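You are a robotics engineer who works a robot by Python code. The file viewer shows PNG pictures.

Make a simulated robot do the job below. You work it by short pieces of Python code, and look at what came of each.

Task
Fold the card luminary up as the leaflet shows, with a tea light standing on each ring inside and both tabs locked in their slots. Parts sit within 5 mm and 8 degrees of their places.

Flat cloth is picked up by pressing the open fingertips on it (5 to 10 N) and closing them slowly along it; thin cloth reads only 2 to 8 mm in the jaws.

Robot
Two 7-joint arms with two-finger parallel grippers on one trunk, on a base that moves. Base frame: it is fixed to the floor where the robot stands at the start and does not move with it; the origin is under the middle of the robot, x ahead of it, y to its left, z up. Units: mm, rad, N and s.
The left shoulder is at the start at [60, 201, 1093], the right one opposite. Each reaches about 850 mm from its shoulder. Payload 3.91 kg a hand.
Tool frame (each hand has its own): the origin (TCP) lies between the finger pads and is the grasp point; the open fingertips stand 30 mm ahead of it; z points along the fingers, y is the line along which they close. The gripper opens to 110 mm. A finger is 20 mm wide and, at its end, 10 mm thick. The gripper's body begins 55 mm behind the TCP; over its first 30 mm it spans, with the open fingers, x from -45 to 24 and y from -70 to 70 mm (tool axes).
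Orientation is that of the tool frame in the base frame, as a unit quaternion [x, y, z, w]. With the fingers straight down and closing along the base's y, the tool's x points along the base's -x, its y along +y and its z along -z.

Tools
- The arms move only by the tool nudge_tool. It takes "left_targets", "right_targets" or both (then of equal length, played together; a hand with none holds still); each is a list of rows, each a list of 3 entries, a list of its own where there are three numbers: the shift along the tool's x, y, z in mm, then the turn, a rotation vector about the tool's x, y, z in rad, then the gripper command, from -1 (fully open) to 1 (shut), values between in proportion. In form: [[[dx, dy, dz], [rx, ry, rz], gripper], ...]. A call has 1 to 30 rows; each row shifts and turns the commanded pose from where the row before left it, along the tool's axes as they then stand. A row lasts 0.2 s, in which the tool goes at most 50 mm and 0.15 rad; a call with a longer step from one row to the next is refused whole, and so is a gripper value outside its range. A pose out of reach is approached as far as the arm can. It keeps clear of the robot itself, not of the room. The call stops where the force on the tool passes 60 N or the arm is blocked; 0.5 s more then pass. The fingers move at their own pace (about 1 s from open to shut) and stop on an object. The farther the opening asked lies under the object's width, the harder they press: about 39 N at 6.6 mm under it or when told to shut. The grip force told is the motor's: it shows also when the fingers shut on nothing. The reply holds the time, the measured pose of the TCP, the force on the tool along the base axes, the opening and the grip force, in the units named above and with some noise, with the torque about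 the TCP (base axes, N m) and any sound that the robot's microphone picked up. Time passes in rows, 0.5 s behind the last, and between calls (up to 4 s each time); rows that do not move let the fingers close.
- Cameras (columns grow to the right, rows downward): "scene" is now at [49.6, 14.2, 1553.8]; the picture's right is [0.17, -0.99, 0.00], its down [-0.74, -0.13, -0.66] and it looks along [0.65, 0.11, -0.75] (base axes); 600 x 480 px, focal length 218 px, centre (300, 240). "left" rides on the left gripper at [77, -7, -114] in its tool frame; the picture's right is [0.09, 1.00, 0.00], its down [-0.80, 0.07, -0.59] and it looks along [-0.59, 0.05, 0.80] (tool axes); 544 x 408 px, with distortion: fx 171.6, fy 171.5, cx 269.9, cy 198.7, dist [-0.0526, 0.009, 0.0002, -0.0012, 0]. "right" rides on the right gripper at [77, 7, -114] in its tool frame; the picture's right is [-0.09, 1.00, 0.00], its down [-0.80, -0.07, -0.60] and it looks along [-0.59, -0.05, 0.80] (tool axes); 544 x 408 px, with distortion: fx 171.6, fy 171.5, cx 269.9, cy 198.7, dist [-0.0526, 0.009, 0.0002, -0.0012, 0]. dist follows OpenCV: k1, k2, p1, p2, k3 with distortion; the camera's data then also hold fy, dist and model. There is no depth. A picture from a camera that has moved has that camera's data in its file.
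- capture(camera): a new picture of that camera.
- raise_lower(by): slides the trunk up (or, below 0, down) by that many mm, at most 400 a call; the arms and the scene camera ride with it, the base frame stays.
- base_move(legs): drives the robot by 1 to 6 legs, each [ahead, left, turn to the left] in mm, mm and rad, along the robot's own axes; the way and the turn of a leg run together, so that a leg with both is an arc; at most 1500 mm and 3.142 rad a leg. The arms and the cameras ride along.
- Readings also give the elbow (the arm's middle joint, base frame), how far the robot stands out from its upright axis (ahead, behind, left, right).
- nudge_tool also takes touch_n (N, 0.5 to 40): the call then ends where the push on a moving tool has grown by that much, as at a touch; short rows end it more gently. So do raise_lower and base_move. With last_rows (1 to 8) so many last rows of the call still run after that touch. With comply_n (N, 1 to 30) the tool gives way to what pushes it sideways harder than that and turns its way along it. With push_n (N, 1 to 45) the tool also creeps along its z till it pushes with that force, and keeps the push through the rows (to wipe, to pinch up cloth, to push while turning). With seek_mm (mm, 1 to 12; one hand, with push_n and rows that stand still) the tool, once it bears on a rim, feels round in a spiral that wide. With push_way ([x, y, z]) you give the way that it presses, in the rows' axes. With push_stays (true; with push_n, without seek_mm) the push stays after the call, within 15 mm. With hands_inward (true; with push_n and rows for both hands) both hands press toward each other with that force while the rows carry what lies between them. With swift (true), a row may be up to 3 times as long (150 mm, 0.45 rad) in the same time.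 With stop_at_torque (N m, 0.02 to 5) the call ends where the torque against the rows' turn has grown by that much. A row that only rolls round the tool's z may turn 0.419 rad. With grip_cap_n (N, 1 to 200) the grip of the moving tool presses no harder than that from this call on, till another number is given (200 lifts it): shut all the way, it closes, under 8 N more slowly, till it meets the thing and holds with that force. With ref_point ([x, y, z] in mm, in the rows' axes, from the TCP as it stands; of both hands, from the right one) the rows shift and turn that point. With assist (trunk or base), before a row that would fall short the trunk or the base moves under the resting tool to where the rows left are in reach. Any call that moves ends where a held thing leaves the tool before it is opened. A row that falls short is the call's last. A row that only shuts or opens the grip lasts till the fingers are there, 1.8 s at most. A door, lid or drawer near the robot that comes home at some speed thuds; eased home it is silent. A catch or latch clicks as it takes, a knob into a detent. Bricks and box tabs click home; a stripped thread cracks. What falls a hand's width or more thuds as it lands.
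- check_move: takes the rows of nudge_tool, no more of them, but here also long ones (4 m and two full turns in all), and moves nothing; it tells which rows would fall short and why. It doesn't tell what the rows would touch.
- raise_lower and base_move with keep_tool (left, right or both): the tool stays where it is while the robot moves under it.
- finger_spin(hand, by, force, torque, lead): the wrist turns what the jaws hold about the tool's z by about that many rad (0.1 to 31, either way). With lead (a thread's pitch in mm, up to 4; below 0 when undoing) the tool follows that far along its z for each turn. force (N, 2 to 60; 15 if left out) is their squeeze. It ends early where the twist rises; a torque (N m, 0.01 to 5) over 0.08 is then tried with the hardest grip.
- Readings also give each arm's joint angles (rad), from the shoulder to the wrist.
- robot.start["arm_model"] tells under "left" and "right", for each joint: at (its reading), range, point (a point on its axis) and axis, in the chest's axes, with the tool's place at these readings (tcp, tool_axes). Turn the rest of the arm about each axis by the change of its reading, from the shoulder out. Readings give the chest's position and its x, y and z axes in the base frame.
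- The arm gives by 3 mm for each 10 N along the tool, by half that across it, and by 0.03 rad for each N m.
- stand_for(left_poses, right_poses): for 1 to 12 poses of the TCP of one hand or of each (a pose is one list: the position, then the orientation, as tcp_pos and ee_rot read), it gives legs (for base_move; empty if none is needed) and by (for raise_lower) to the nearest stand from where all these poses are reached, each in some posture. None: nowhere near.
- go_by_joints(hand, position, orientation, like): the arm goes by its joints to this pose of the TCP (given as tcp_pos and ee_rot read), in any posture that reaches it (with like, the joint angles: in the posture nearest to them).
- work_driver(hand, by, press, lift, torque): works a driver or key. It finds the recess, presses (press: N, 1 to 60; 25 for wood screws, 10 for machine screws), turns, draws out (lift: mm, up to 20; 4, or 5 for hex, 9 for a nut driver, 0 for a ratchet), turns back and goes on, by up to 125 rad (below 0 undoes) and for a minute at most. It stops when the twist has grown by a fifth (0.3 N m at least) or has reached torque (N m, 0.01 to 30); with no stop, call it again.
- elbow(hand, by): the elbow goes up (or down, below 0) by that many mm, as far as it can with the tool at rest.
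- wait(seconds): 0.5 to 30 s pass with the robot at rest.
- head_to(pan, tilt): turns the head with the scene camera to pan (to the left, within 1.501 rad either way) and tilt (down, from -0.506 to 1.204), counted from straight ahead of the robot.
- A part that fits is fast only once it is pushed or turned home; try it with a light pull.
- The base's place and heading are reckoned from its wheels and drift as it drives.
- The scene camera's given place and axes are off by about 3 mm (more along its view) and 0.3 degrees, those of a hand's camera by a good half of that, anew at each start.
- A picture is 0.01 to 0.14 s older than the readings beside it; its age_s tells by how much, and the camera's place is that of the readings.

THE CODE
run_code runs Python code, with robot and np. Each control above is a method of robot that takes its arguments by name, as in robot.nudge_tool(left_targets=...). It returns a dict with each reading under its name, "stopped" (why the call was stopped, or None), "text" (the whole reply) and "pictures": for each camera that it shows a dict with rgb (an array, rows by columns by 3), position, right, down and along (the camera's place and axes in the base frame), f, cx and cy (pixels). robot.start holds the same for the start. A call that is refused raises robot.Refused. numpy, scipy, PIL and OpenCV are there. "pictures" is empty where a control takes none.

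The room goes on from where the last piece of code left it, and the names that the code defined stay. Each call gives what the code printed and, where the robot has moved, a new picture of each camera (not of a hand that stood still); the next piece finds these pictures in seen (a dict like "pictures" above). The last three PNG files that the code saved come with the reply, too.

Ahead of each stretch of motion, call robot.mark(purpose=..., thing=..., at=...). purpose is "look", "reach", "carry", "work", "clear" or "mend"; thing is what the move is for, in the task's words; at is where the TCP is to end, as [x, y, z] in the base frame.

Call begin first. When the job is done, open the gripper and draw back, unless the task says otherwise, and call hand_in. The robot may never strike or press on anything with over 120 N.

Request:
begin()

```text
The code runs in /workdir/runs/start0.
t: 0.0
left_tcp_pos: [353.4, 273.3, 1131.2]
left_ee_rot: [0.0, 1.0, 0.001, 0.0]
left_force: [0.2, 0.1, 0.2]
left_ft_torque: [-0.02, 0.01, -0.03]
left_opening: 109.8
left_grip_force: 0.1
left_joint angles: [0.007, -0.024, 0.066, 1.871, -0.358, 1.332, 0.152]
left_elbow: [52.3, 318.7, 1409.0]
right_tcp_pos: [441.8, -47.3, 1082.6]
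right_ee_rot: [0.0, 1.0, 0.0, -0.001]
right_force: [-0.2, 0.7, 0.0]
right_ft_torque: [0.02, 0.03, -0.03]
right_opening: 110.1
right_grip_force: 0.1
right_joint angles: [-0.564, 0.524, -0.084, 1.595, -0.284, 1.206, 0.614]
right_elbow: [204.1, -214.4, 1398.4]
trunk travel left (down, up): [-537.0, 53.0]
robot x, y, heading: [0.5, -1.9, 0.001]
stands out: [495.0, 287.0, 383.0, 297.0]
chest position: [1.8, 0.8, 1093.1]
chest axes: [[1.0, 0.0, -0.0014], [0.0, 1.0, -0.0006], [0.0014, 0.0006, 1.0]]
head pan, tilt: [0.169, 0.845]
at 0 s; pictures: scene, right, left
```

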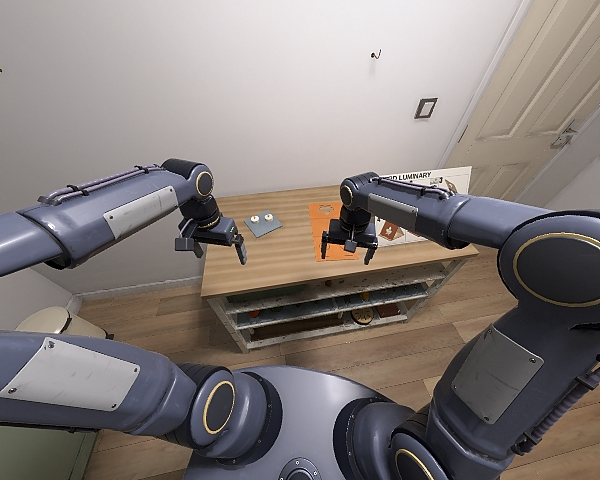

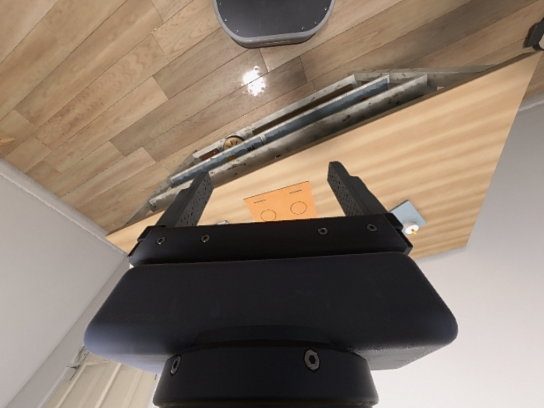

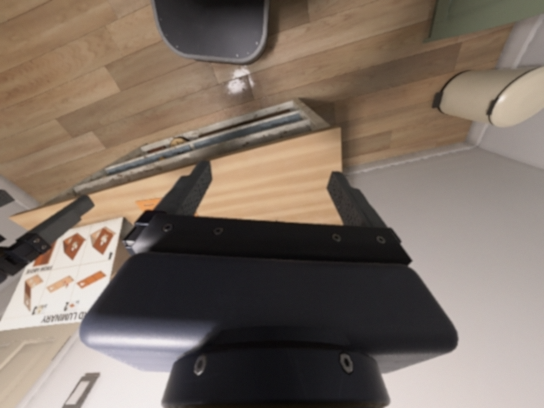

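```python
from PIL import Image
import cv2
print(robot.start.keys())
print(robot.start['arm_model'])
P=robot.start['pictures']
for k,v in P.items():
    print(k,{a:b for a,b in v.items() if a!='rgb'})
def crop(p,box,s,name):
    im=Image.fromarray(p['rgb'] if isinstance(p,dict) else p).crop(box)
    im=im.resize((int(im.width*s),int(im.height*s)),Image.BICUBIC); im.save(name)
crop(P['scene'],(190,150,490,310),4,'a.png')
crop(P['left'],(0,180,180,340),6,'b.png')
crop(P['right'],(200,150,450,260),5,'c.png')
```

```text
dict_keys(['stopped', 'text', 't', 'left_tcp_pos', 'left_ee_rot', 'left_force', 'left_ft_torque', 'left_opening', 'left_grip_force', 'left_joint angles', 'left_elbow', 'right_tcp_pos', 'right_ee_rot', 'right_force', 'right_ft_torque', 'right_opening', 'right_grip_force', 'right_joint angles', 'right_elbow', 'trunk travel left (down, up)', 'robot x, y, heading', 'stands out', 'chest position', 'chest axes', 'head pan, tilt', 'pictures', 'arm_model'])
{'left': {'at': [0.00663, -0.02461, 0.0658, 1.87047, -0.35832, 1.33238, 0.15097], 'range': [[-2.25147, 2.25147], [-1.46608, 2.05949], [-2.56563, 2.56563], [0.03491, 2.6529], [-2.86234, 2.86234], [-2.00713, 2.00713], [-3.00197, 3.00197]], 'point': [[58.7, 145.7, -150.8], [58.4, 200.8, 0.4], [55.8, 235.5, 95.7], [49.7, 316.4, 317.9], [145.6, 301.9, 294.5], [349.5, 270.9, 244.7], [349.7, 270.9, 174.7]], 'axis': [[-0.0013, 0.3424, 0.9396], [-0.0061, 0.9395, -0.3424], [0.0259, -0.3421, -0.9393], [0.0596, 0.9385, -0.3402], [-0.9611, 0.1461, 0.2345], [0.1504, 0.9886, 0.0008], [-0.0018, -0.0005, 1.0]], 'slides': [False, False, False, False, False, False, False], 'tcp': [349.9, 271.0, 39.7], 'tool_axes': [[-1.0, 0.0, -0.0018], [0.0, 1.0, 0.0005], [0.0018, 0.0005, -1.0]]}, 'right': {'at': [-0.56426, 0.5243, -0.0843, 1.59453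, -0.28501, 1.2062, 0.61436], 'range': [[-2.25147, 2.25147], [-1.46608, 2.05949], [-2.56563, 2.56563], [0.03491, 2.6529], [-2.86234, 2.86234], [-2.00713, 2.00713], [-3.00197, 3.00197]], 'point': [[58.7, -146.7, -151.0], [58.4, -202.0, 0.2], [101.2, -206.7, 92.0], [201.0, -217.5, 306.3], [277.3, -163.7, 270.8], [439.4, -49.5, 195.6], [439.5, -49.4, 125.6]], 'axis': [[0.0013, 0.3434, -0.9392], [-0.5352, 0.7936, 0.2894], [0.4217, -0.0459, 0.9056], [-0.4716, 0.8419, 0.2623], [0.7642, 0.5386, -0.3549], [-0.5763, 0.8173, -0.0006], [0.0018, 0.0005, -1.0]], 'slides': [False, False, False, False, False, False, False], 'tcp': [439.8, -49.4, -9.4], 'tool_axes': [[-1.0, 0.0001, -0.0018], [0.0001, 1.0, 0.0005], [0.0018, 0.0005, -1.0]]}}
scene {'position': array([  49.6,   14.2, 1553.8]), 'right': array([ 1.691e-01, -9.856e-01,  3.000e-04]), 'down': array([-0.7377, -0.1268, -0.6631]), 'along': array([ 0.6536,  0.1119, -0.7485]), 'f': 218.3, 'cx': 300.0, 'cy': 240.0, 'age_s': 0.046}
right {'position': array([ 365.7,  -40.9, 1197.6]), 'right': array([ 8.810e-02,  9.961e-01, -6.000e-04]), 'down': array([ 0.802 , -0.0705,  0.5932]), 'along': array([ 0.5908, -0.0528, -0.8051]), 'f': 171.6, 'cx': 269.9, 'cy': 198.7, 'fy': 171.5, 'dist': array([-0.0526,  0.009 ,  0.0002, -0.0012,  0.    ]), 'model': 'radial', 'age_s': 0.048}
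left {'position': array([ 276.4,  266.1, 1246.2]), 'right': array([-8.790e-02,  9.961e-01, -5.000e-04]), 'down': array([0.8028, 0.0711, 0.592 ]), 'along': array([ 0.5898,  0.0516, -0.8059]), 'f': 171.6, 'cx': 269.9, 'cy': 198.7, 'fy': 171.5, 'dist': array([-0.0526,  0.009 ,  0.0002, -0.0012,  0.    ]), 'model': 'radial', 'age_s': 0.021}
at 0 s; pictures: a.png, b.png, c.png
```

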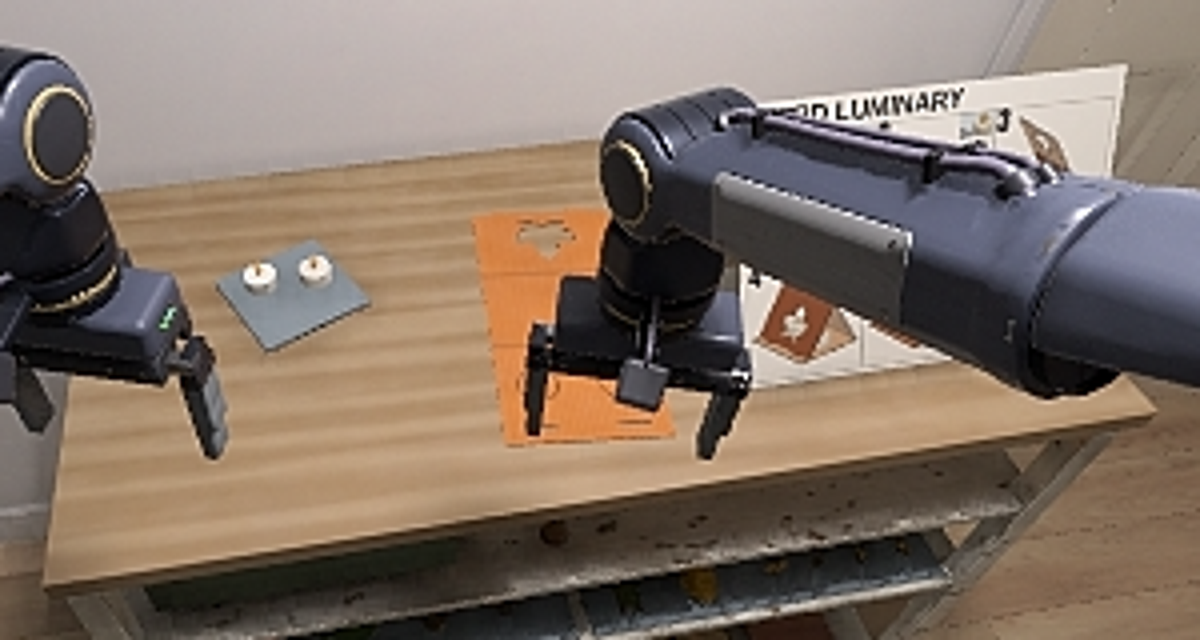

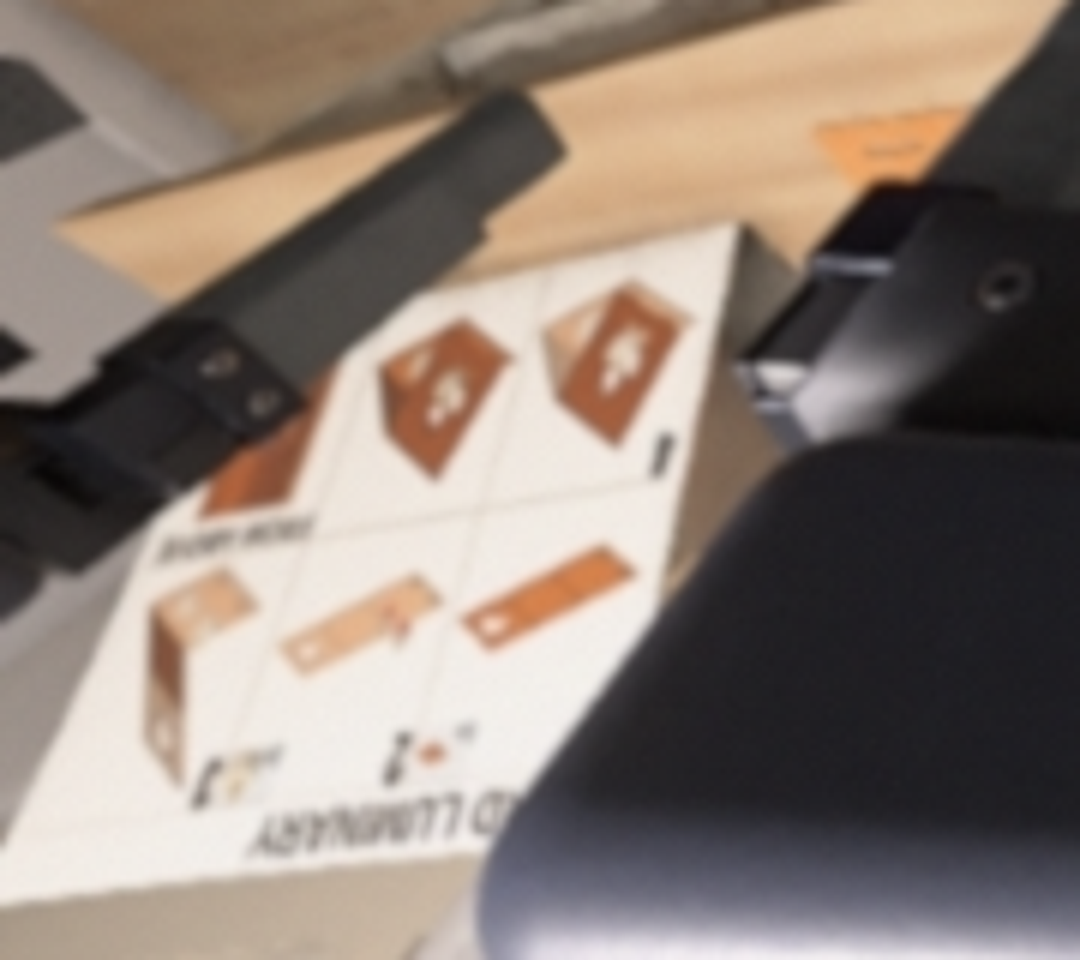

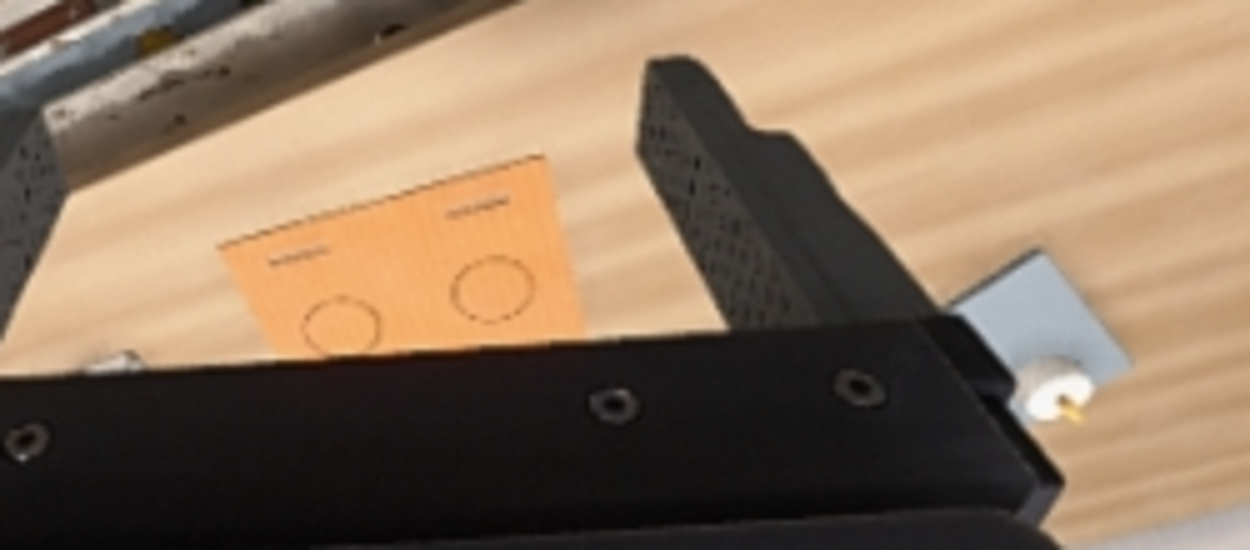

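```python
from scipy.spatial.transform import Rotation as Rot, Slerp
np.set_printoptions(precision=3,suppress=True,linewidth=150)
def Kmat(p): return np.array([[p['f'],0,p['cx']],[0,p.get('fy',p['f']),p['cy']],[0,0,1.]])
def Rcam(p): return np.array([p['right'],p['down'],p['along']],float).T
def ray(p,uv):
    d=np.array(p['dist'],float) if 'dist' in p else np.zeros(5)
    n=cv2.undistortPointsIter(np.array([[uv]],float),Kmat(p),d,None,None,(3,100,1e-9))[0,0]
    v=Rcam(p)@np.array([n[0],n[1],1]); return np.array(p['position'],float),v/np.linalg.norm(v)
def proj(p,X):
    X=np.atleast_2d(np.array(X,float)); Xc=(X-np.array(p['position']))@Rcam(p)
    d=np.array(p['dist'],float) if 'dist' in p else np.zeros(5)
    return cv2.projectPoints(Xc.reshape(-1,1,3),np.zeros(3),np.zeros(3),Kmat(p),d)[0].reshape(-1,2)
def onz(p,uv,z):
    o,v=ray(p,uv); return o+v*(z-o[2])/v[2]
def tri(obs):
    A=np.zeros((3,3));b=np.zeros(3);rs=[]
    for p,uv in obs:
        o,v=ray(p,uv);M=np.eye(3)-np.outer(v,v);A+=M;b+=M@o;rs.append((o,M))
    X=np.linalg.solve(A,b);return X,[round(float(np.linalg.norm(M@(X-o))),2) for o,M in rs]
S,Rr,L=P['scene'],P['right'],P['left']
print(tri([(S,(316.75,261.25)),(Rr,(308.6,181.2))]))
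print(tri([(S,(359,259)),(Rr,(243.6,199.6)),(L,(815/6,180+127/6))]))
print('leaflet BL',tri([(S,(190+750/4,150+390/4)),(L,(740/6,180+225/6))]))
print('leaflet TR',tri([(S,(190+1127/4,150+65/4)),(L,(-3,180+905/6))]))
print('table corner L',tri([(S,(190+45/4,150+585/4)),(L,(341,128)),(Rr,(540,52))]))
print('table corner R',tri([(S,(190+1155/4,150+410/4)),(L,(55/6,180+220/6)),(Rr,(106,237))]))
```

```text
(array([600.373,  38.094, 806.652]), [3.86, 3.86])
(array([ 639.706, -138.858,  813.265]), [5.27, 3.81, 1.47])
leaflet BL (array([ 723.596, -221.448,  804.954]), [4.24, 4.24])
leaflet TR (array([ 991.847, -547.181, 1081.394]), [4.4, 4.4])
table corner L (array([364.728, 445.008, 810.468]), [5.6, 3.68, 2.1])
table corner R (array([ 755.348, -644.801,  817.329]), [2.47, 0.56, 2.98])
at 0 s; pictures: none, as the robot has not moved
```

```python
def sc(u,v): return (190+u/4,150+v/4)
for n,uv in dict(nl=sc(507,445),nr=sc(676,436),c1=sc(491,347),c2=sc(480,274),fl=sc(472,216),t1=sc(260,284),t2=sc(316,276),tb=sc(300,172),tb2=sc(560,143),lfBL=sc(750,390),lfB2=sc(950,362)).items():
    print(n,onz(S,uv,810))
def rc(u,v): return (200+u/5,150+v/5)
for n,uv in dict(nl=rc(543,156),nr=rc(218,248),ringL=rc(492,289),ringR=rc(342,327),s1=rc(509,200),s2=rc(447,215),s3=rc(329,248),s4=rc(268,264)).items():
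    print(n,onz(Rr,uv,810))
```

```text
nl [593.724  36.095 810.   ]
nr [ 635.589 -138.516  810.   ]
c1 [728.798  70.818 810.   ]
c2 [848.732 100.471 810.   ]
fl [959.02  126.726 810.   ]
t1 [784.895 365.301 810.   ]
t2 [810.56  301.029 810.   ]
tb [1013.836  379.138  810.   ]
tb2 [1145.75   24.35  810.  ]
lfBL [ 713.456 -219.557  810.   ]
lfB2 [ 794.224 -446.099  810.   ]
nl [602.283  39.662 810.   ]
nr [ 646.769 -140.442  810.   ]
ringL [690.392  13.835 810.   ]
ringR [712.249 -76.36  810.   ]
s1 [628.513  22.411 810.   ]
s2 [635.471 -11.358 810.   ]
s3 [652.255 -78.099 810.   ]
s4 [ 660.548 -113.982  810.   ]
at 0 s; pictures: none, as the robot has not moved
```

```python
for z in (0,100,200,280): print(z,onz(Rr,(272,46),z),onz(Rr,(305,42),z),onz(Rr,(243,46),z),onz(L,(215,62),z))
print(tri([(Rr,(305,42)),(L,(252,62))]))
last=robot.start
def upd(r):
    global last
    last=r; return r
def pose(h): return np.array(last[h+'_tcp_pos'],float),Rot.from_quat(last[h+'_ee_rot'])
def show(r=None,hs=('left','right')):
    r=r or last
    print('t',r['t'],'stopped',r['stopped'])
    for h in hs:
        if h+'_tcp_pos' in r: print(h,r[h+'_tcp_pos'],r[h+'_ee_rot'],'F',r[h+'_force'],'T',r[h+'_ft_torque'],'open',r[h+'_opening'],r[h+'_grip_force'],'q',r[h+'_joint angles'])
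    for l in r['text'].split('\n'):
        if not any(l.startswith(k) for k in ('t:','left_','right_','trunk','robot x','stands','chest','head')): print('  >',l)
R0=Rot.from_quat([0,1,0,0])
def ori(yaw=0,pitch=0,roll=0):
    # pitch>0: fingers swing ahead (along the yaw heading); roll about the tool z
    return Rot.from_euler('z',yaw)*Rot.from_euler('y',-pitch)*R0*Rot.from_euler('z',roll)
def gv(mm): return float(np.clip(1-2*mm/110,-1,1))
def rows_from(p0,Ra,pts):
    rows=[]
    for p,R,g in pts:
        rows.append([[float(x) for x in Ra.inv().apply(np.array(p)-p0)],[float(x) for x in (Ra.inv()*R).as_rotvec()],float(g)]); p0,Ra=np.array(p,float),R
    return rows
def interp(p0,Ra,wps,step=40,astep=0.13):
    pts=[]
    for w in wps:
        p,R,g=np.array(w[0],float),w[1],w[2]
        st=w[3] if len(w)>3 else step
        n=int(max(1,np.ceil(np.linalg.norm(p-p0)/st),np.ceil((Ra.inv()*R).magnitude()/astep)))
        rv=(Ra.inv()*R).as_rotvec()
        for i in range(1,n+1): pts.append((p0+(p-p0)*i/n,Ra*Rot.from_rotvec(rv*i/n),g))
        p0,Ra=p,R
    return pts
print(robot.stand_for(left_poses=[[785,365,830]+list(ori(0.24).as_quat()),[712,-76,830]+list(ori(0.24).as_quat())],right_poses=[[990,40,835]+list(ori(0.24).as_quat()),[630,-50,835]+list(ori(0.24).as_quat())]))
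```

```text
0 [232.092 -17.669   0.   ] [229.356 158.711   0.   ] [ 218.017 -172.505    0.   ] [233.325 -57.818   0.   ]
100 [243.248 -19.609 100.   ] [240.741 142.043 100.   ] [ 230.349 -161.516  100.   ] [236.781 -31.825 100.   ]
200 [254.405 -21.549 200.   ] [252.126 125.376 200.   ] [ 242.68  -150.527  200.   ] [240.238  -5.833 200.   ]
280 [263.33  -23.101 280.   ] [261.233 112.042 280.   ] [ 252.546 -141.735  280.   ] [243.003  14.961 280.   ]
(array([222.594, 157.995,  -4.845]), [6.38, 6.38])
{'stopped': None, 'text': 'legs: None\nby: None', 'legs': None, 'by': None, 'pictures': {}}
at 0 s; pictures: scene
```

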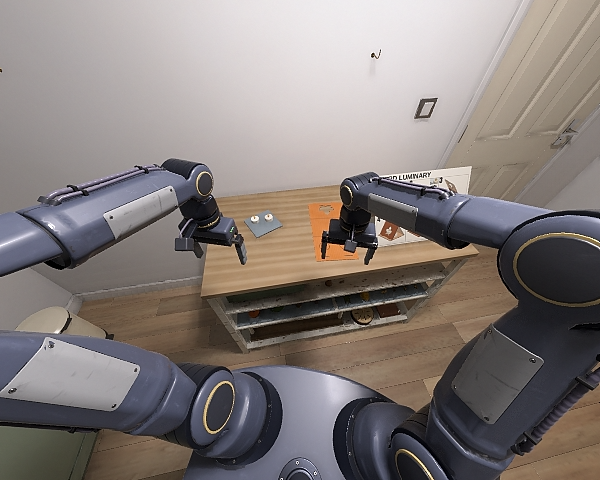

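```python
G={'left':-1.0,'right':-1.0}
def plan(h,wps,step=40,astep=0.13):
    p0,Ra=pose(h)
    return rows_from(p0,Ra,interp(p0,Ra,wps,step,astep))
def go(h,wps,step=40,astep=0.13,check=False,**kw):
    rows=plan(h,wps,step,astep)
    if check:
        print(len(rows),robot.check_move(**{h+'_targets':rows})['text']);return
    r=upd(robot.nudge_tool(**{h+'_targets':rows},**kw)); G[h]=rows[-1][2]; show(r,(h,)); return r
w=[([410,-400,1075],ori(0.1,0.85),-1)]
go('right',w,check=True)
robot.mark(purpose='look',thing='leaflet',at=[410,-400,1075])
r=go('right',w)
```

```text
9 every row is in reach
t 2.4 stopped None
right [411.8, -401.5, 1074.7] [-0.047, 0.91, 0.021, 0.412] F [-0.3, -0.2, -1.0] T [-0.01, -0.02, 0.02] open 110.1 0.0 q [-0.723, -0.204, -1.272, 2.131, 0.456, 0.288, -1.272]
  > right joints allow a turn about the tool's z of: [4.712, -3.142]
at 2 s; pictures: scene, right
```

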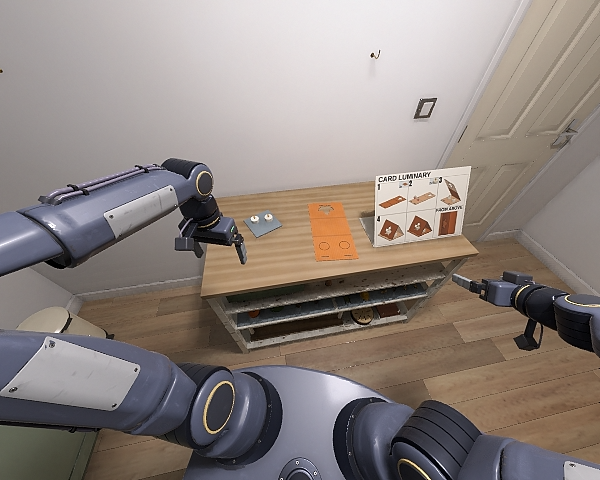

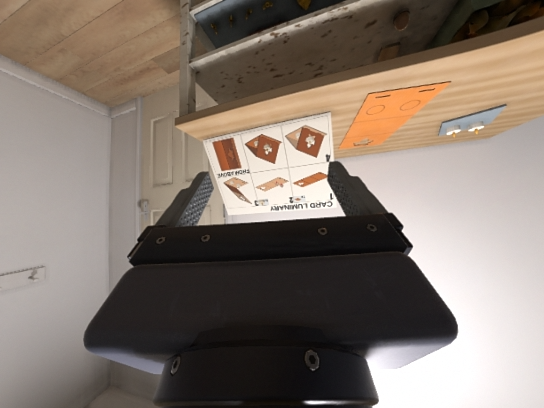

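```python
S1,R1=seen['scene'],seen['right']
def avg(cam,n=6):
    ps=[robot.capture(camera=cam)['pictures'][cam] for i in range(n)]
    p=dict(ps[-1]); p['rgb']=np.mean([q['rgb'].astype(float) for q in ps],0).round().astype(np.uint8)
    for k in ('position','right','down','along'): p[k]=np.mean([np.array(q[k],float) for q in ps],0)
    return p
S1=avg('scene');R1=avg('right')
crop(S1,(365,160,480,255),9,'a.png')
im=Image.fromarray(R1['rgb']).crop((195,105,345,225)).rotate(180);im.resize((1200,960),Image.BICUBIC).save('b.png')
crop(S1,(295,192,375,272),11,'c.png')
```

```text
at 2 s; pictures: a.png, b.png, c.png
```

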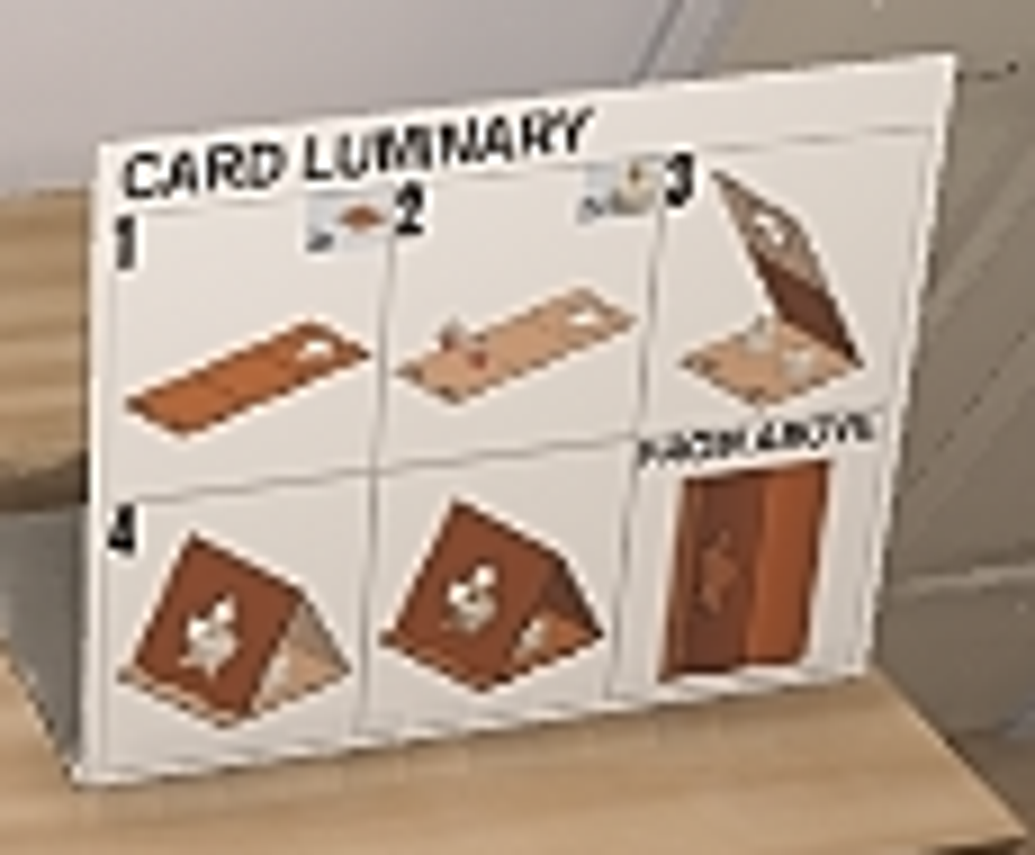

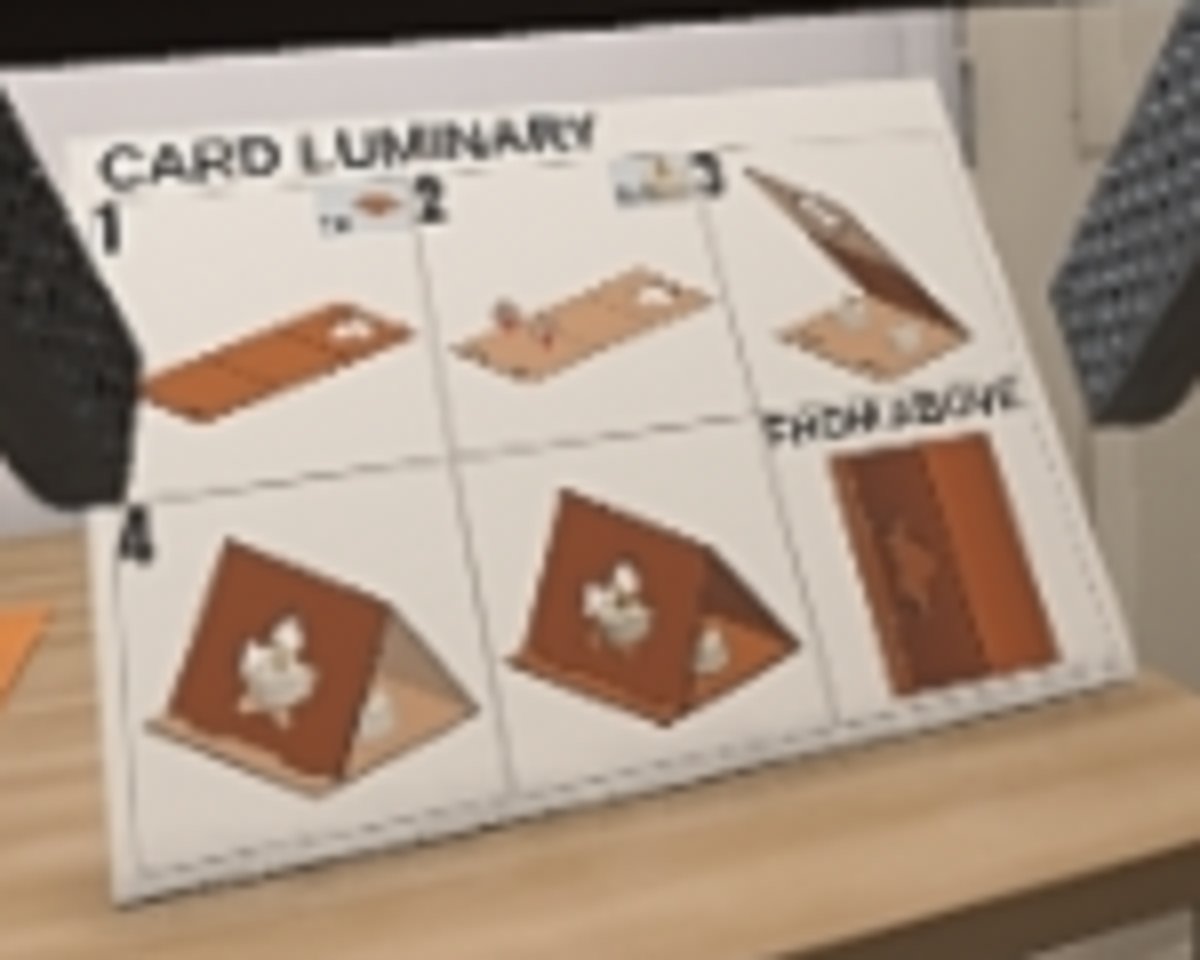

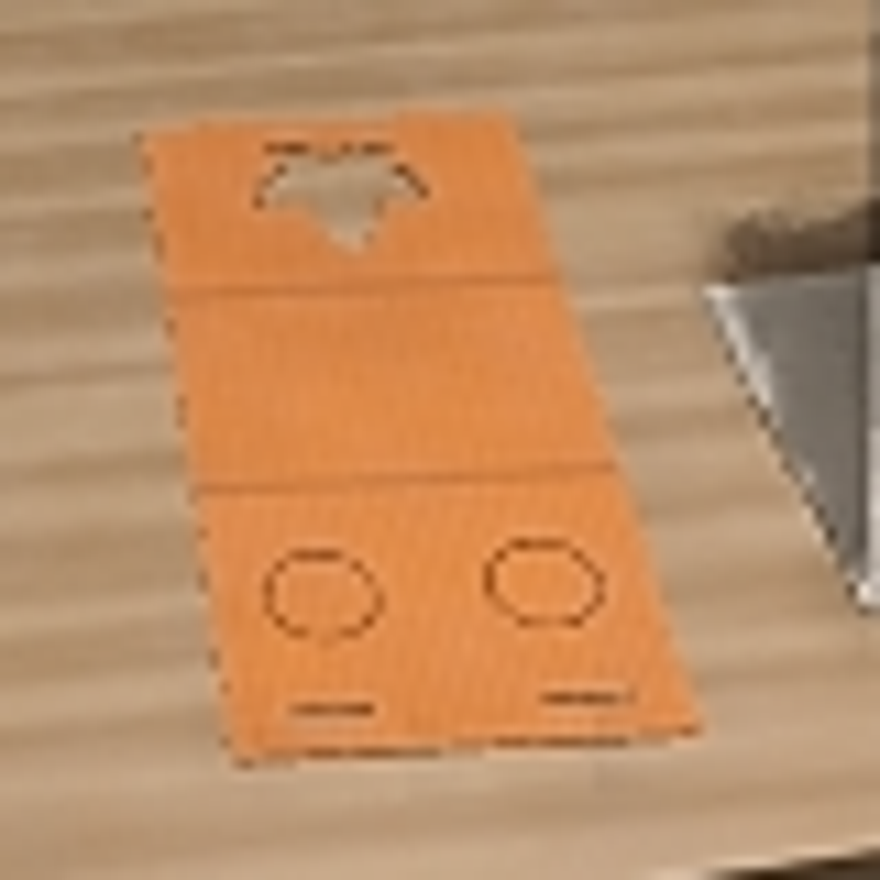

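```python
crop(R1,(330,70,460,160),9,'a.png')
crop(R1,(430,95,515,145),12,'b.png')
crop(S1,(238,203,288,243),20,'c.png')
```

```text
at 2 s; pictures: a.png, b.png, c.png
```

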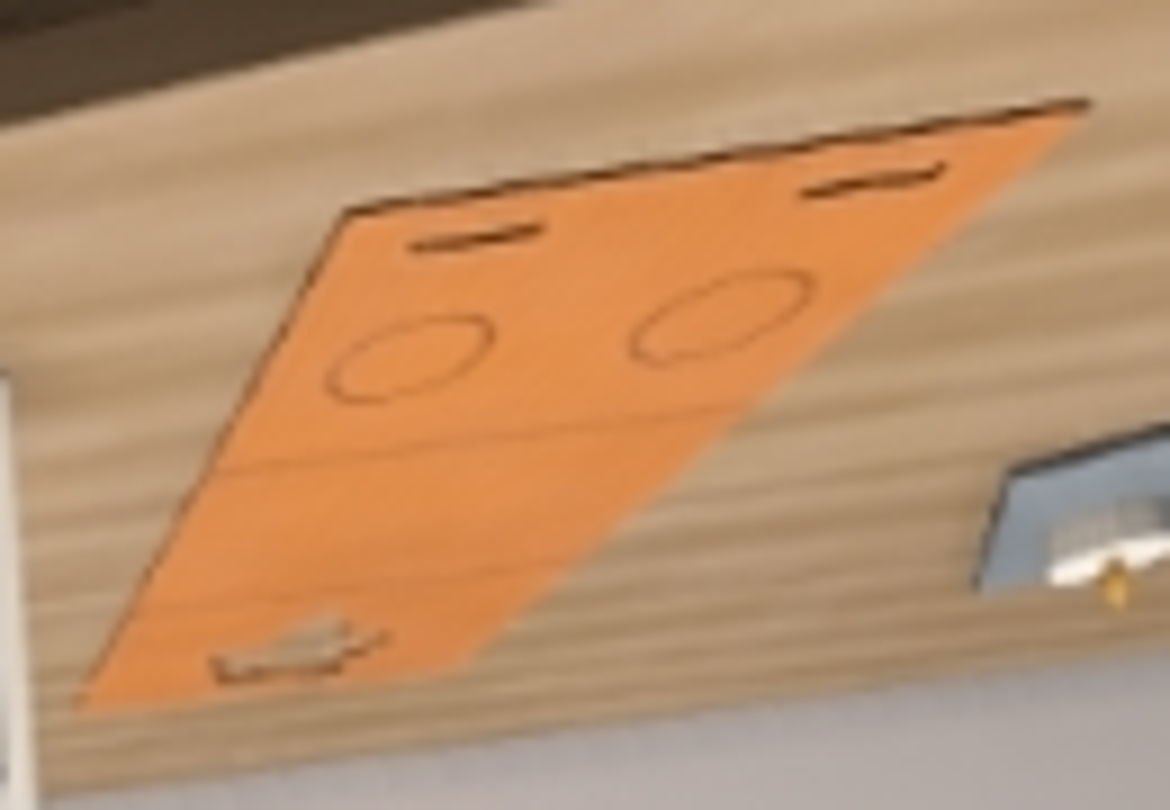

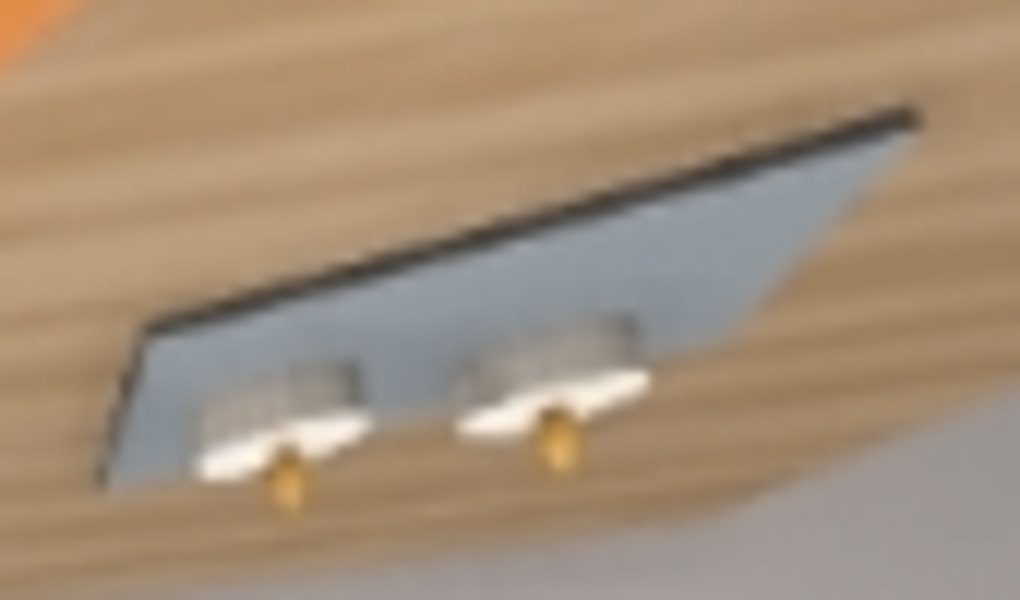

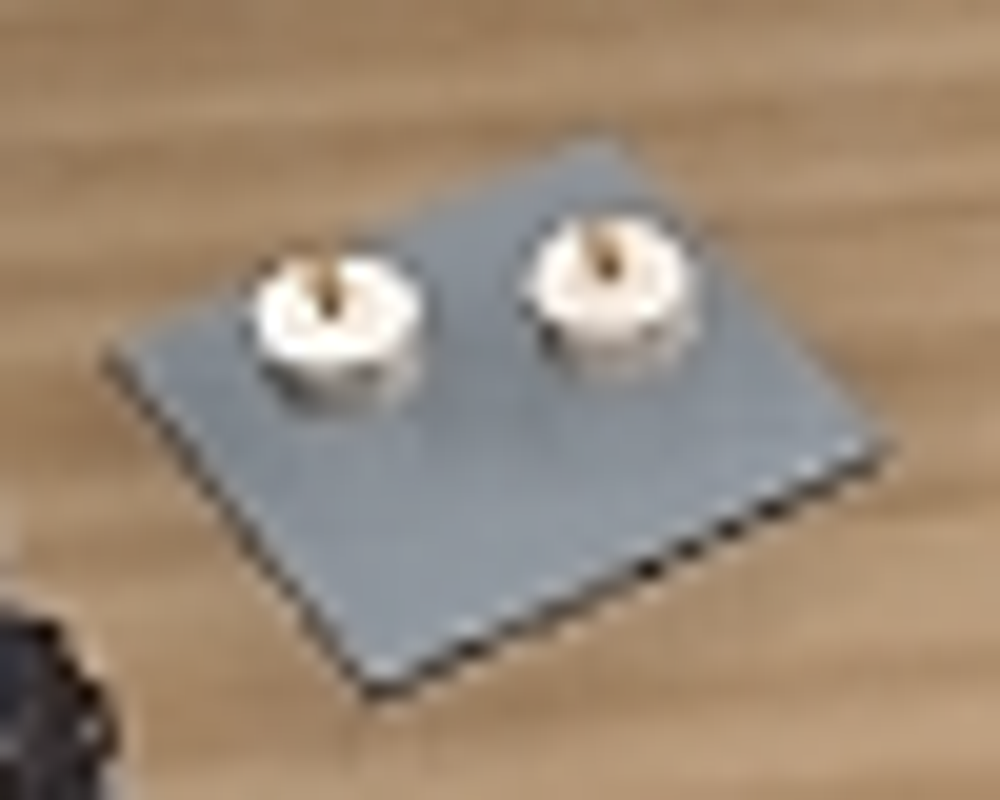

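```python
def cp(box,s): return lambda u,v:(box[0]+u/s-0.5,box[1]+v/s-0.5)
s_=cp((295.5,192.5),11); r_=cp((330,70),9)
pts=dict(nl=((232,762),(1090,106)),nr=((706,730),(345,216)),c1l=((194,492),(757,403)),c1r=((618,465),(213,473)),c2l=((167,293),(573,560)),c2r=((560,276),(138,612)),fl=((142,132),(459,660)),fr=((514,115),(78,712)),rl=((324,596),(722,318)),rr=((545,585),(411,359)),sl=((333,711),(873,182)),sr=((588,697),(476,239)))
for k,(a,b) in pts.items(): print(k,tri([(S1,s_(*a)),(R1,r_(*b))]))
s_=cp((238.5,203.5),20); r_=cp((430,95),12)
for k,(a,b) in dict(t1=((335,310),(555,402)),t2=((610,272),(285,443)),m1=((378,685),(920,128)),m2=((895,448),(148,338)),m3=((598,135),(105,492))).items(): print(k,tri([(S1,s_(*a)),(R1,r_(*b))]))
```

```text
nl (array([590.722,  36.679, 820.198]), [4.41, 4.41])
nr (array([ 632.92 , -139.183,  822.048]), [3.1, 3.1])
c1l (array([724.075,  68.604, 820.61 ]), [3.91, 3.91])
c1r (array([ 766.448, -104.171,  821.607]), [2.62, 2.62])
c2l (array([843.468,  96.507, 818.73 ]), [3.56, 3.56])
c2r (array([879.147, -76.569, 822.039]), [2.43, 2.43])
fl (array([954.167, 124.583, 816.985]), [2.39, 2.39])
fr (array([991.779, -51.693, 822.181]), [3.29, 3.29])
rl (array([675.123,  10.148, 822.54 ]), [3.72, 3.72])
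rr (array([696.238, -76.744, 822.147]), [3.9, 3.9])
sl (array([617.732,   1.632, 822.39 ]), [2.99, 2.99])
sr (array([642.043, -94.759, 821.6  ]), [3.4, 3.4])
t1 (array([774.977, 356.073, 842.131]), [3.8, 3.8])
t2 (array([798.644, 294.535, 842.257]), [3.57, 3.57])
m1 (array([673.947, 316.912, 825.219]), [3.67, 3.67])
m2 (array([769.884, 218.518, 823.733]), [3.94, 3.94])
m3 (array([870.123, 318.506, 823.383]), [5.03, 5.03])
at 2 s; pictures: none, as the robot has not moved
```

```python
from scipy.optimize import least_squares
AM=robot.start['arm_model']
def fk(h,q,full=False):
    m=AM[h];R=np.eye(3);t=np.zeros(3);ps=[]
    for i in range(7):
        a=np.array(m['axis'][i]);a/=np.linalg.norm(a);p=np.array(m['point'][i])
        ps.append(R@p+t)
        Ri=Rot.from_rotvec(a*(q[i]-m['at'][i])).as_matrix()
        t=t+R@(p-Ri@p);R=R@Ri
    T=R@np.array(m['tcp'])+t;RT=R@np.array(m['tool_axes']).T
    return (T,RT,ps) if full else (T,RT)
def ik(h,p,R,q0,w=2.0):
    rg=np.array(AM[h]['range']);q0=np.clip(q0,rg[:,0]+.03,rg[:,1]-.03)
    def f(q):
        T,RT=fk(h,q);return np.r_[T-p,300*(Rot.from_matrix(RT)*R.inv()).as_rotvec(),w*(q-q0)]
    s=least_squares(f,q0,bounds=(rg[:,0]+.02,rg[:,1]-.02));return s.x,np.linalg.norm(s.fun[:6])
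print(fk('right',last['right_joint angles'])[0]+np.array(last['chest position']),last['right_tcp_pos'])
L1,L2,L3=137,119,116
def dirp(a): return np.array([np.cos(a),0,np.sin(a)])
def side_R(a,tau):
    x=dirp(a);z=np.array([0,-1.,0]);z2=z*np.cos(tau)+x*np.sin(tau);x2=x*np.cos(tau)-z*np.sin(tau)
    return Rot.from_matrix(np.array([x2,np.cross(z2,x2),z2]).T)
D=np.radians
for bu,bv,cz in ((-362,0,1093),(-362,60,1093)):
    print('base',bu,bv,cz)
    off=np.array([-bu,-bv,818-cz]);q=np.array(AM['left']['at'])
    seq=[('t1',[260,360,35],ori()),('ringR',[77,-45,35],ori()),('pinch',[318,56,28],ori())]
    for a in (35,70): seq.append(('p%d'%a,np.array([L1,56,0])+181*dirp(D(a))+28*dirp(D(a+90)),ori(0,D(a))))
    for n,p,R in seq:
        q,e=ik('left',np.array(p)+off,R,q);print(n,q,round(e,1),fk('left',q,1)[2][3]-off)
    q=np.array([0,0.5,0,1.2,-1.5,1.5,-1.5])
    for a,b in ((55,0),(90,0),(120,0),(110,50),(100,100),(120,120)):
        p=np.array([L1,100,0])+L2*dirp(D(a))+28*dirp(D(a+b))
        q,e=ik('left',p+off,side_R(D(a+b),D(15)),q);print(a,b,q,round(e,1),fk('left',q,1)[2][3]-off)
    q,e=ik('right',np.array([-7,0,28])+off,ori(0,D(45)),np.array(AM['right']['at']));print('R',q,e,fk('right',q,1)[2][3]-off)
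crop(S1,(150,150,270,280),8,'a.png');crop(S1,(440,255,600,365),7,'b.png')
```

```text
[ 409.9   -401.863 1076.621] [411.8, -401.5, 1074.7]
base -362 0 1093
t1 [ 0.291  1.109  0.027  0.891 -0.411  1.079 -0.095] 0.0 [-13.779 333.855 387.396]
ringR [-0.59   1.08  -0.097  1.595 -0.341  0.682  0.825] 0.0 [-56.259  99.449 482.25 ]
pinch [-0.202  1.539 -0.052  0.361 -0.299  1.325  0.284] 0.2 [ 27.33  140.772 308.953]
p35 [-0.642  1.007 -0.534  1.49  -0.307  0.26   0.611] 0.1 [-75.038 102.029 503.959]
p70 [-1.234  1.225 -1.008  2.117  0.302 -0.648  0.547] 0.0 [-198.754  -41.838  485.974]
55 0 [ 0.547  1.35   0.434  1.173 -2.154 -1.333 -1.808] 0.1 [-21.932 387.269 286.739]
90 0 [ 0.694  1.265  0.556  1.452 -2.326 -1.334 -2.452] 0.0 [-55.814 429.238 300.886]
120 0 [ 0.823  1.279  0.62   1.616 -2.55  -1.294 -2.981] 0.0 [-83.442 457.013 285.948]
110 50 [ 0.829  1.288  0.917  1.483 -2.842 -1.292 -2.982] 106.8 [-84.131 457.723 282.456]
100 100 [ 0.653  1.09   0.938  1.379 -2.842 -1.296 -2.982] 275.3 [-65.564 425.231 360.273]
120 120 [-1.306  2.039 -0.992  2.224 -2.842  1.987 -1.616] 266.8 [-224.621 -124.854  231.615]
R [-0.368  1.251  0.389  2.279 -2.262  1.355  2.7  ] 0.09329884048152888 [  -4.361 -130.048  415.037]
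base -362 60 1093
t1 [ 0.194  1.101  0.018  0.982 -0.422  1.034  0.028] 0.0 [ -7.961 367.565 399.671]
ringR [-0.654  1.174 -0.043  1.437 -0.345  0.773  0.911] 0.0 [-56.464 127.171 463.286]
pinch [-0.279  1.714 -0.017  0.055 -0.319  1.469  0.327] 5.1 [ 18.014 157.72  261.914]
p35 [-0.723  1.087 -0.52   1.389 -0.352  0.346  0.756] 0.1 [-79.58  128.445 491.106]
p70 [-1.437  1.452 -1.133  2.004  0.274 -0.418  0.836] 0.0 [-258.954  -37.9    426.986]
55 0 [ 0.479  1.391  0.485  1.214 -2.124 -1.211 -1.86 ] 0.1 [ -8.447 425.421 280.178]
90 0 [ 0.621  1.322  0.606  1.49  -2.292 -1.196 -2.498] 0.0 [-37.116 468.27  288.68 ]
120 0 [ 0.767  1.367  0.699  1.654 -2.555 -1.124 -2.982] 0.0 [-65.242 499.988 261.169]
110 50 [ 0.723  1.316  0.919  1.532 -2.842 -1.133 -2.982] 105.3 [-58.292 493.214 281.536]
100 100 [ 0.508  0.999  0.884  1.561 -2.842 -0.983 -2.982] 267.6 [-55.396 453.154 400.433]
120 120 [-1.373  2.039 -0.983  2.187 -2.842  1.987 -1.592] 234.6 [-244.181  -69.181  233.164]
R [-1.254  1.344 -0.58   2.417  0.421 -0.724  0.653] 0.07025304459457947 [-201.033  125.708  454.245]
at 2 s; pictures: a.png, b.png
```

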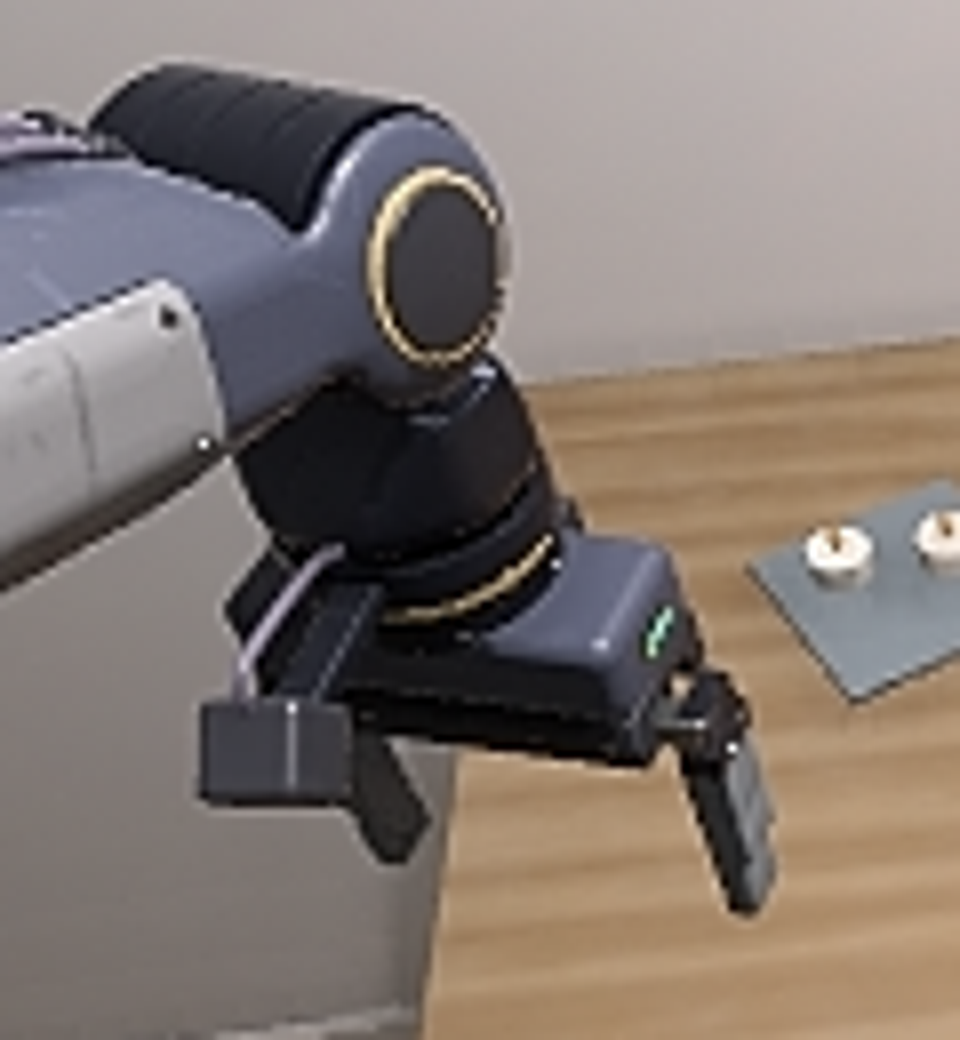

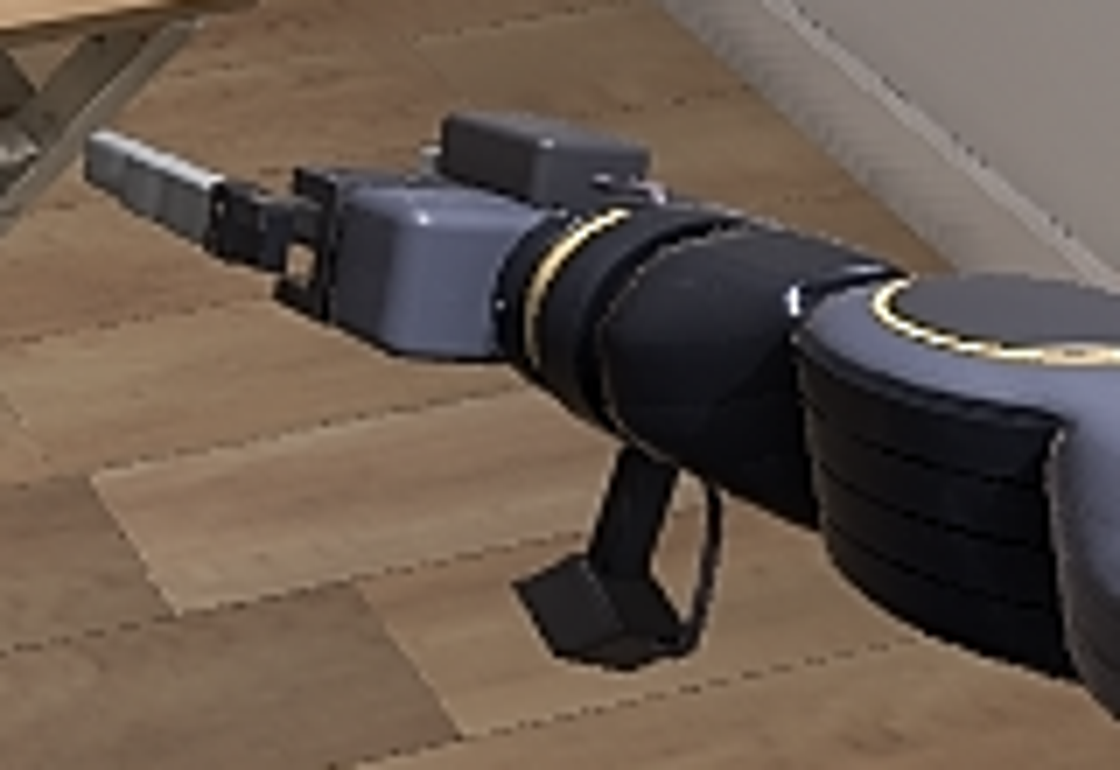

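```python
e1,e2=onz(S1,(201,296),817),onz(S1,(478.5,252),817);d=(e2-e1)/np.linalg.norm(e2-e1);nt=np.array([-d[1],d[0],0]);print(e1,e2,nt)
for uv in ((245,352),(405,323)): X=onz(S1,uv,0);print(X,(X-e1)@nt)
X=onz(L,(298,98),0);print(X,(X-e1)@nt)
for uv in ((305,42),(322,27),(332,12),(290,45)): print(onz(Rr,uv,30),onz(Rr,uv,30)@nt,onz(Rr,uv,200)@nt)
print('base centre dist',(np.array([255,-165,0])-e1)@nt)
# camera box of the right hand in tool axes
p,R=pose('right');c_=cp((440.5,255.5),7)
for uv in ((512,585),(550,655),(625,668),(685,635),(445,118),(645,150),(330,345),(490,358),(215,180),(205,245),(88,135),(85,178)):
    o,v=ray(S1,c_(*uv));o=R.inv().apply(o-p);v=R.inv().apply(v);print(uv,[o+v*(y-o[1])/v[1] for y in (-8,22,60)])
Rz=Rot.from_euler('z',0.24);O=np.array([612,-51,818.]);ch=np.array([255,-165,1093.])
q=np.array(AM['left']['at'])
for n,p,R in seq:
    q,e=ik('left',Rz.apply(p)+O-ch,Rz*R,q);print(n,q,round(e,1),Rz.inv().apply(fk('left',q,1)[2][3]+ch-O))
q=np.array([0.8,1.3,0.4,1.2,1.0,1.4,1.3])
for a,b in ((55,0),(90,0),(120,0),(110,50),(100,100),(120,120)):
    p=np.array([L1,100,0])+L2*dirp(D(a))+28*dirp(D(a+b))
    q,e=ik('left',Rz.apply(p)+O-ch,Rz*side_R(D(a+b),D(15)),q);print(a,b,q,round(e,1),Rz.inv().apply(fk('left',q,1)[2][3]+ch-O))
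q,e=ik('right',Rz.apply([-7,0,28])+O-ch,Rz*ori(0,D(45)),np.array(last['right_joint angles']));print('R',q,e,Rz.inv().apply(fk('right',q,1)[2][3]+ch-O))
```

```text
[360.186 435.78  817.   ] [ 754.29 -644.75  817.  ] [0.939 0.343 0.   ]
[381.544 435.563   0.   ] 19.991243746991813
[ 755.298 -623.119    0.   ] 8.359507529967468
[377.532 454.935   0.   ] 22.859706073344373
[232.772 153.711  30.   ] 271.3494758327703 279.82289636285304
[179.79  238.146  30.   ] 250.50747874987303 262.01544835848654
[127.858 283.127  30.   ] 217.13173413171742 233.4991389793567
[239.07   75.689  30.   ] 250.53178738112817 262.03621770632833
base centre dist -304.67644988376475
(512, 585) [array([104.917,  -8.   , -82.495]), array([  88.19 ,   22.   , -113.574]), array([  67.003,   60.   , -152.94 ])]
(550, 655) [array([118.571,  -8.   , -97.627]), array([ 100.948,   22.   , -127.713]), array([  78.626,   60.   , -165.821])]
(625, 668) [array([ 108.476,   -8.   , -119.001]), array([  91.516,   22.   , -147.682]), array([  70.033,   60.   , -184.013])]
(685, 635) [array([  89.333,   -8.   , -132.626]), array([  73.63 ,   22.   , -160.413]), array([  53.739,   60.   , -195.611])]
(445, 118) [array([-32.417,  -8.   , -33.23 ]), array([-40.126,  22.   , -67.543]), array([ -49.891,   60.   , -111.007])]
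(645, 150) [array([-40.776,  -8.   , -98.572]), array([ -47.936,   22.   , -128.595]), array([ -57.006,   60.   , -166.624])]
(330, 345) [array([60.621, -8.   , -2.518]), array([ 46.803,  22.   , -38.848]), array([ 29.3  ,  60.   , -84.866])]
(490, 358) [array([ 38.789,  -8.   , -62.845]), array([ 26.405,  22.   , -95.214]), array([  10.718,   60.   , -136.214])]
(215, 180) [array([19.653, -8.   , 63.052]), array([ 8.525, 22.   , 22.416]), array([ -5.571,  60.   , -29.055])]
(205, 245) [array([46.883, -8.   , 63.327]), array([33.967, 22.   , 22.674]), array([ 17.607,  60.   , -28.82 ])]
(88, 135) [array([ 23.605,  -8.   , 141.759]), array([12.217, 22.   , 95.956]), array([-2.207, 60.   , 37.939])]
(85, 178) [array([ 43.145,  -8.   , 139.9  ]), array([30.474, 22.   , 94.219]), array([14.425, 60.   , 36.356])]
t1 [ 0.6    0.95   0.004  1.012 -0.346  1.006 -0.197] 0.0 [  1.611 308.378 407.113]
ringR [-0.42   0.914 -0.239  1.811 -0.289  0.544  0.76 ] 0.1 [-39.887  66.217 506.974]
pinch [ 0.033  1.229 -0.158  0.813 -0.226  1.086  0.26 ] 0.1 [ 51.226 126.882 378.51 ]
p35 [-0.459  0.84  -0.656  1.685 -0.204  0.138  0.457] 0.1 [-57.044  74.905 525.76 ]
p70 [-0.905  0.979 -0.964  2.29   0.289 -0.86   0.347] 0.0 [-135.3    -24.47   528.238]
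55 0 [0.865 1.202 0.409 1.282 1.003 1.422 1.272] 0.0 [ -7.318 366.164 308.037]
90 0 [1.017 1.12  0.53  1.538 0.825 1.439 0.626] 0.0 [-44.291 402.358 325.383]
120 0 [1.152 1.139 0.6   1.687 0.593 1.4   0.087] 0.0 [-74.01  428.533 312.403]
110 50 [ 1.175  1.164  0.743  1.619  0.365  1.364 -0.404] 0.0 [-78.282 432.616 303.173]
100 100 [ 1.207  1.196  0.889  1.577  0.141  1.261 -0.896] 0.0 [-84.76  437.899 291.055]
120 120 [ 1.393  1.264  1.034  1.759 -0.128  1.021 -1.433] 0.0 [-134.656  464.928  262.657]
R [-1.218  1.245 -0.231  2.065  0.963 -0.635 -0.132] 0.05915621004202335 [-199.78   -24.196  480.266]
at 2 s; pictures: none, as the robot has not moved
```

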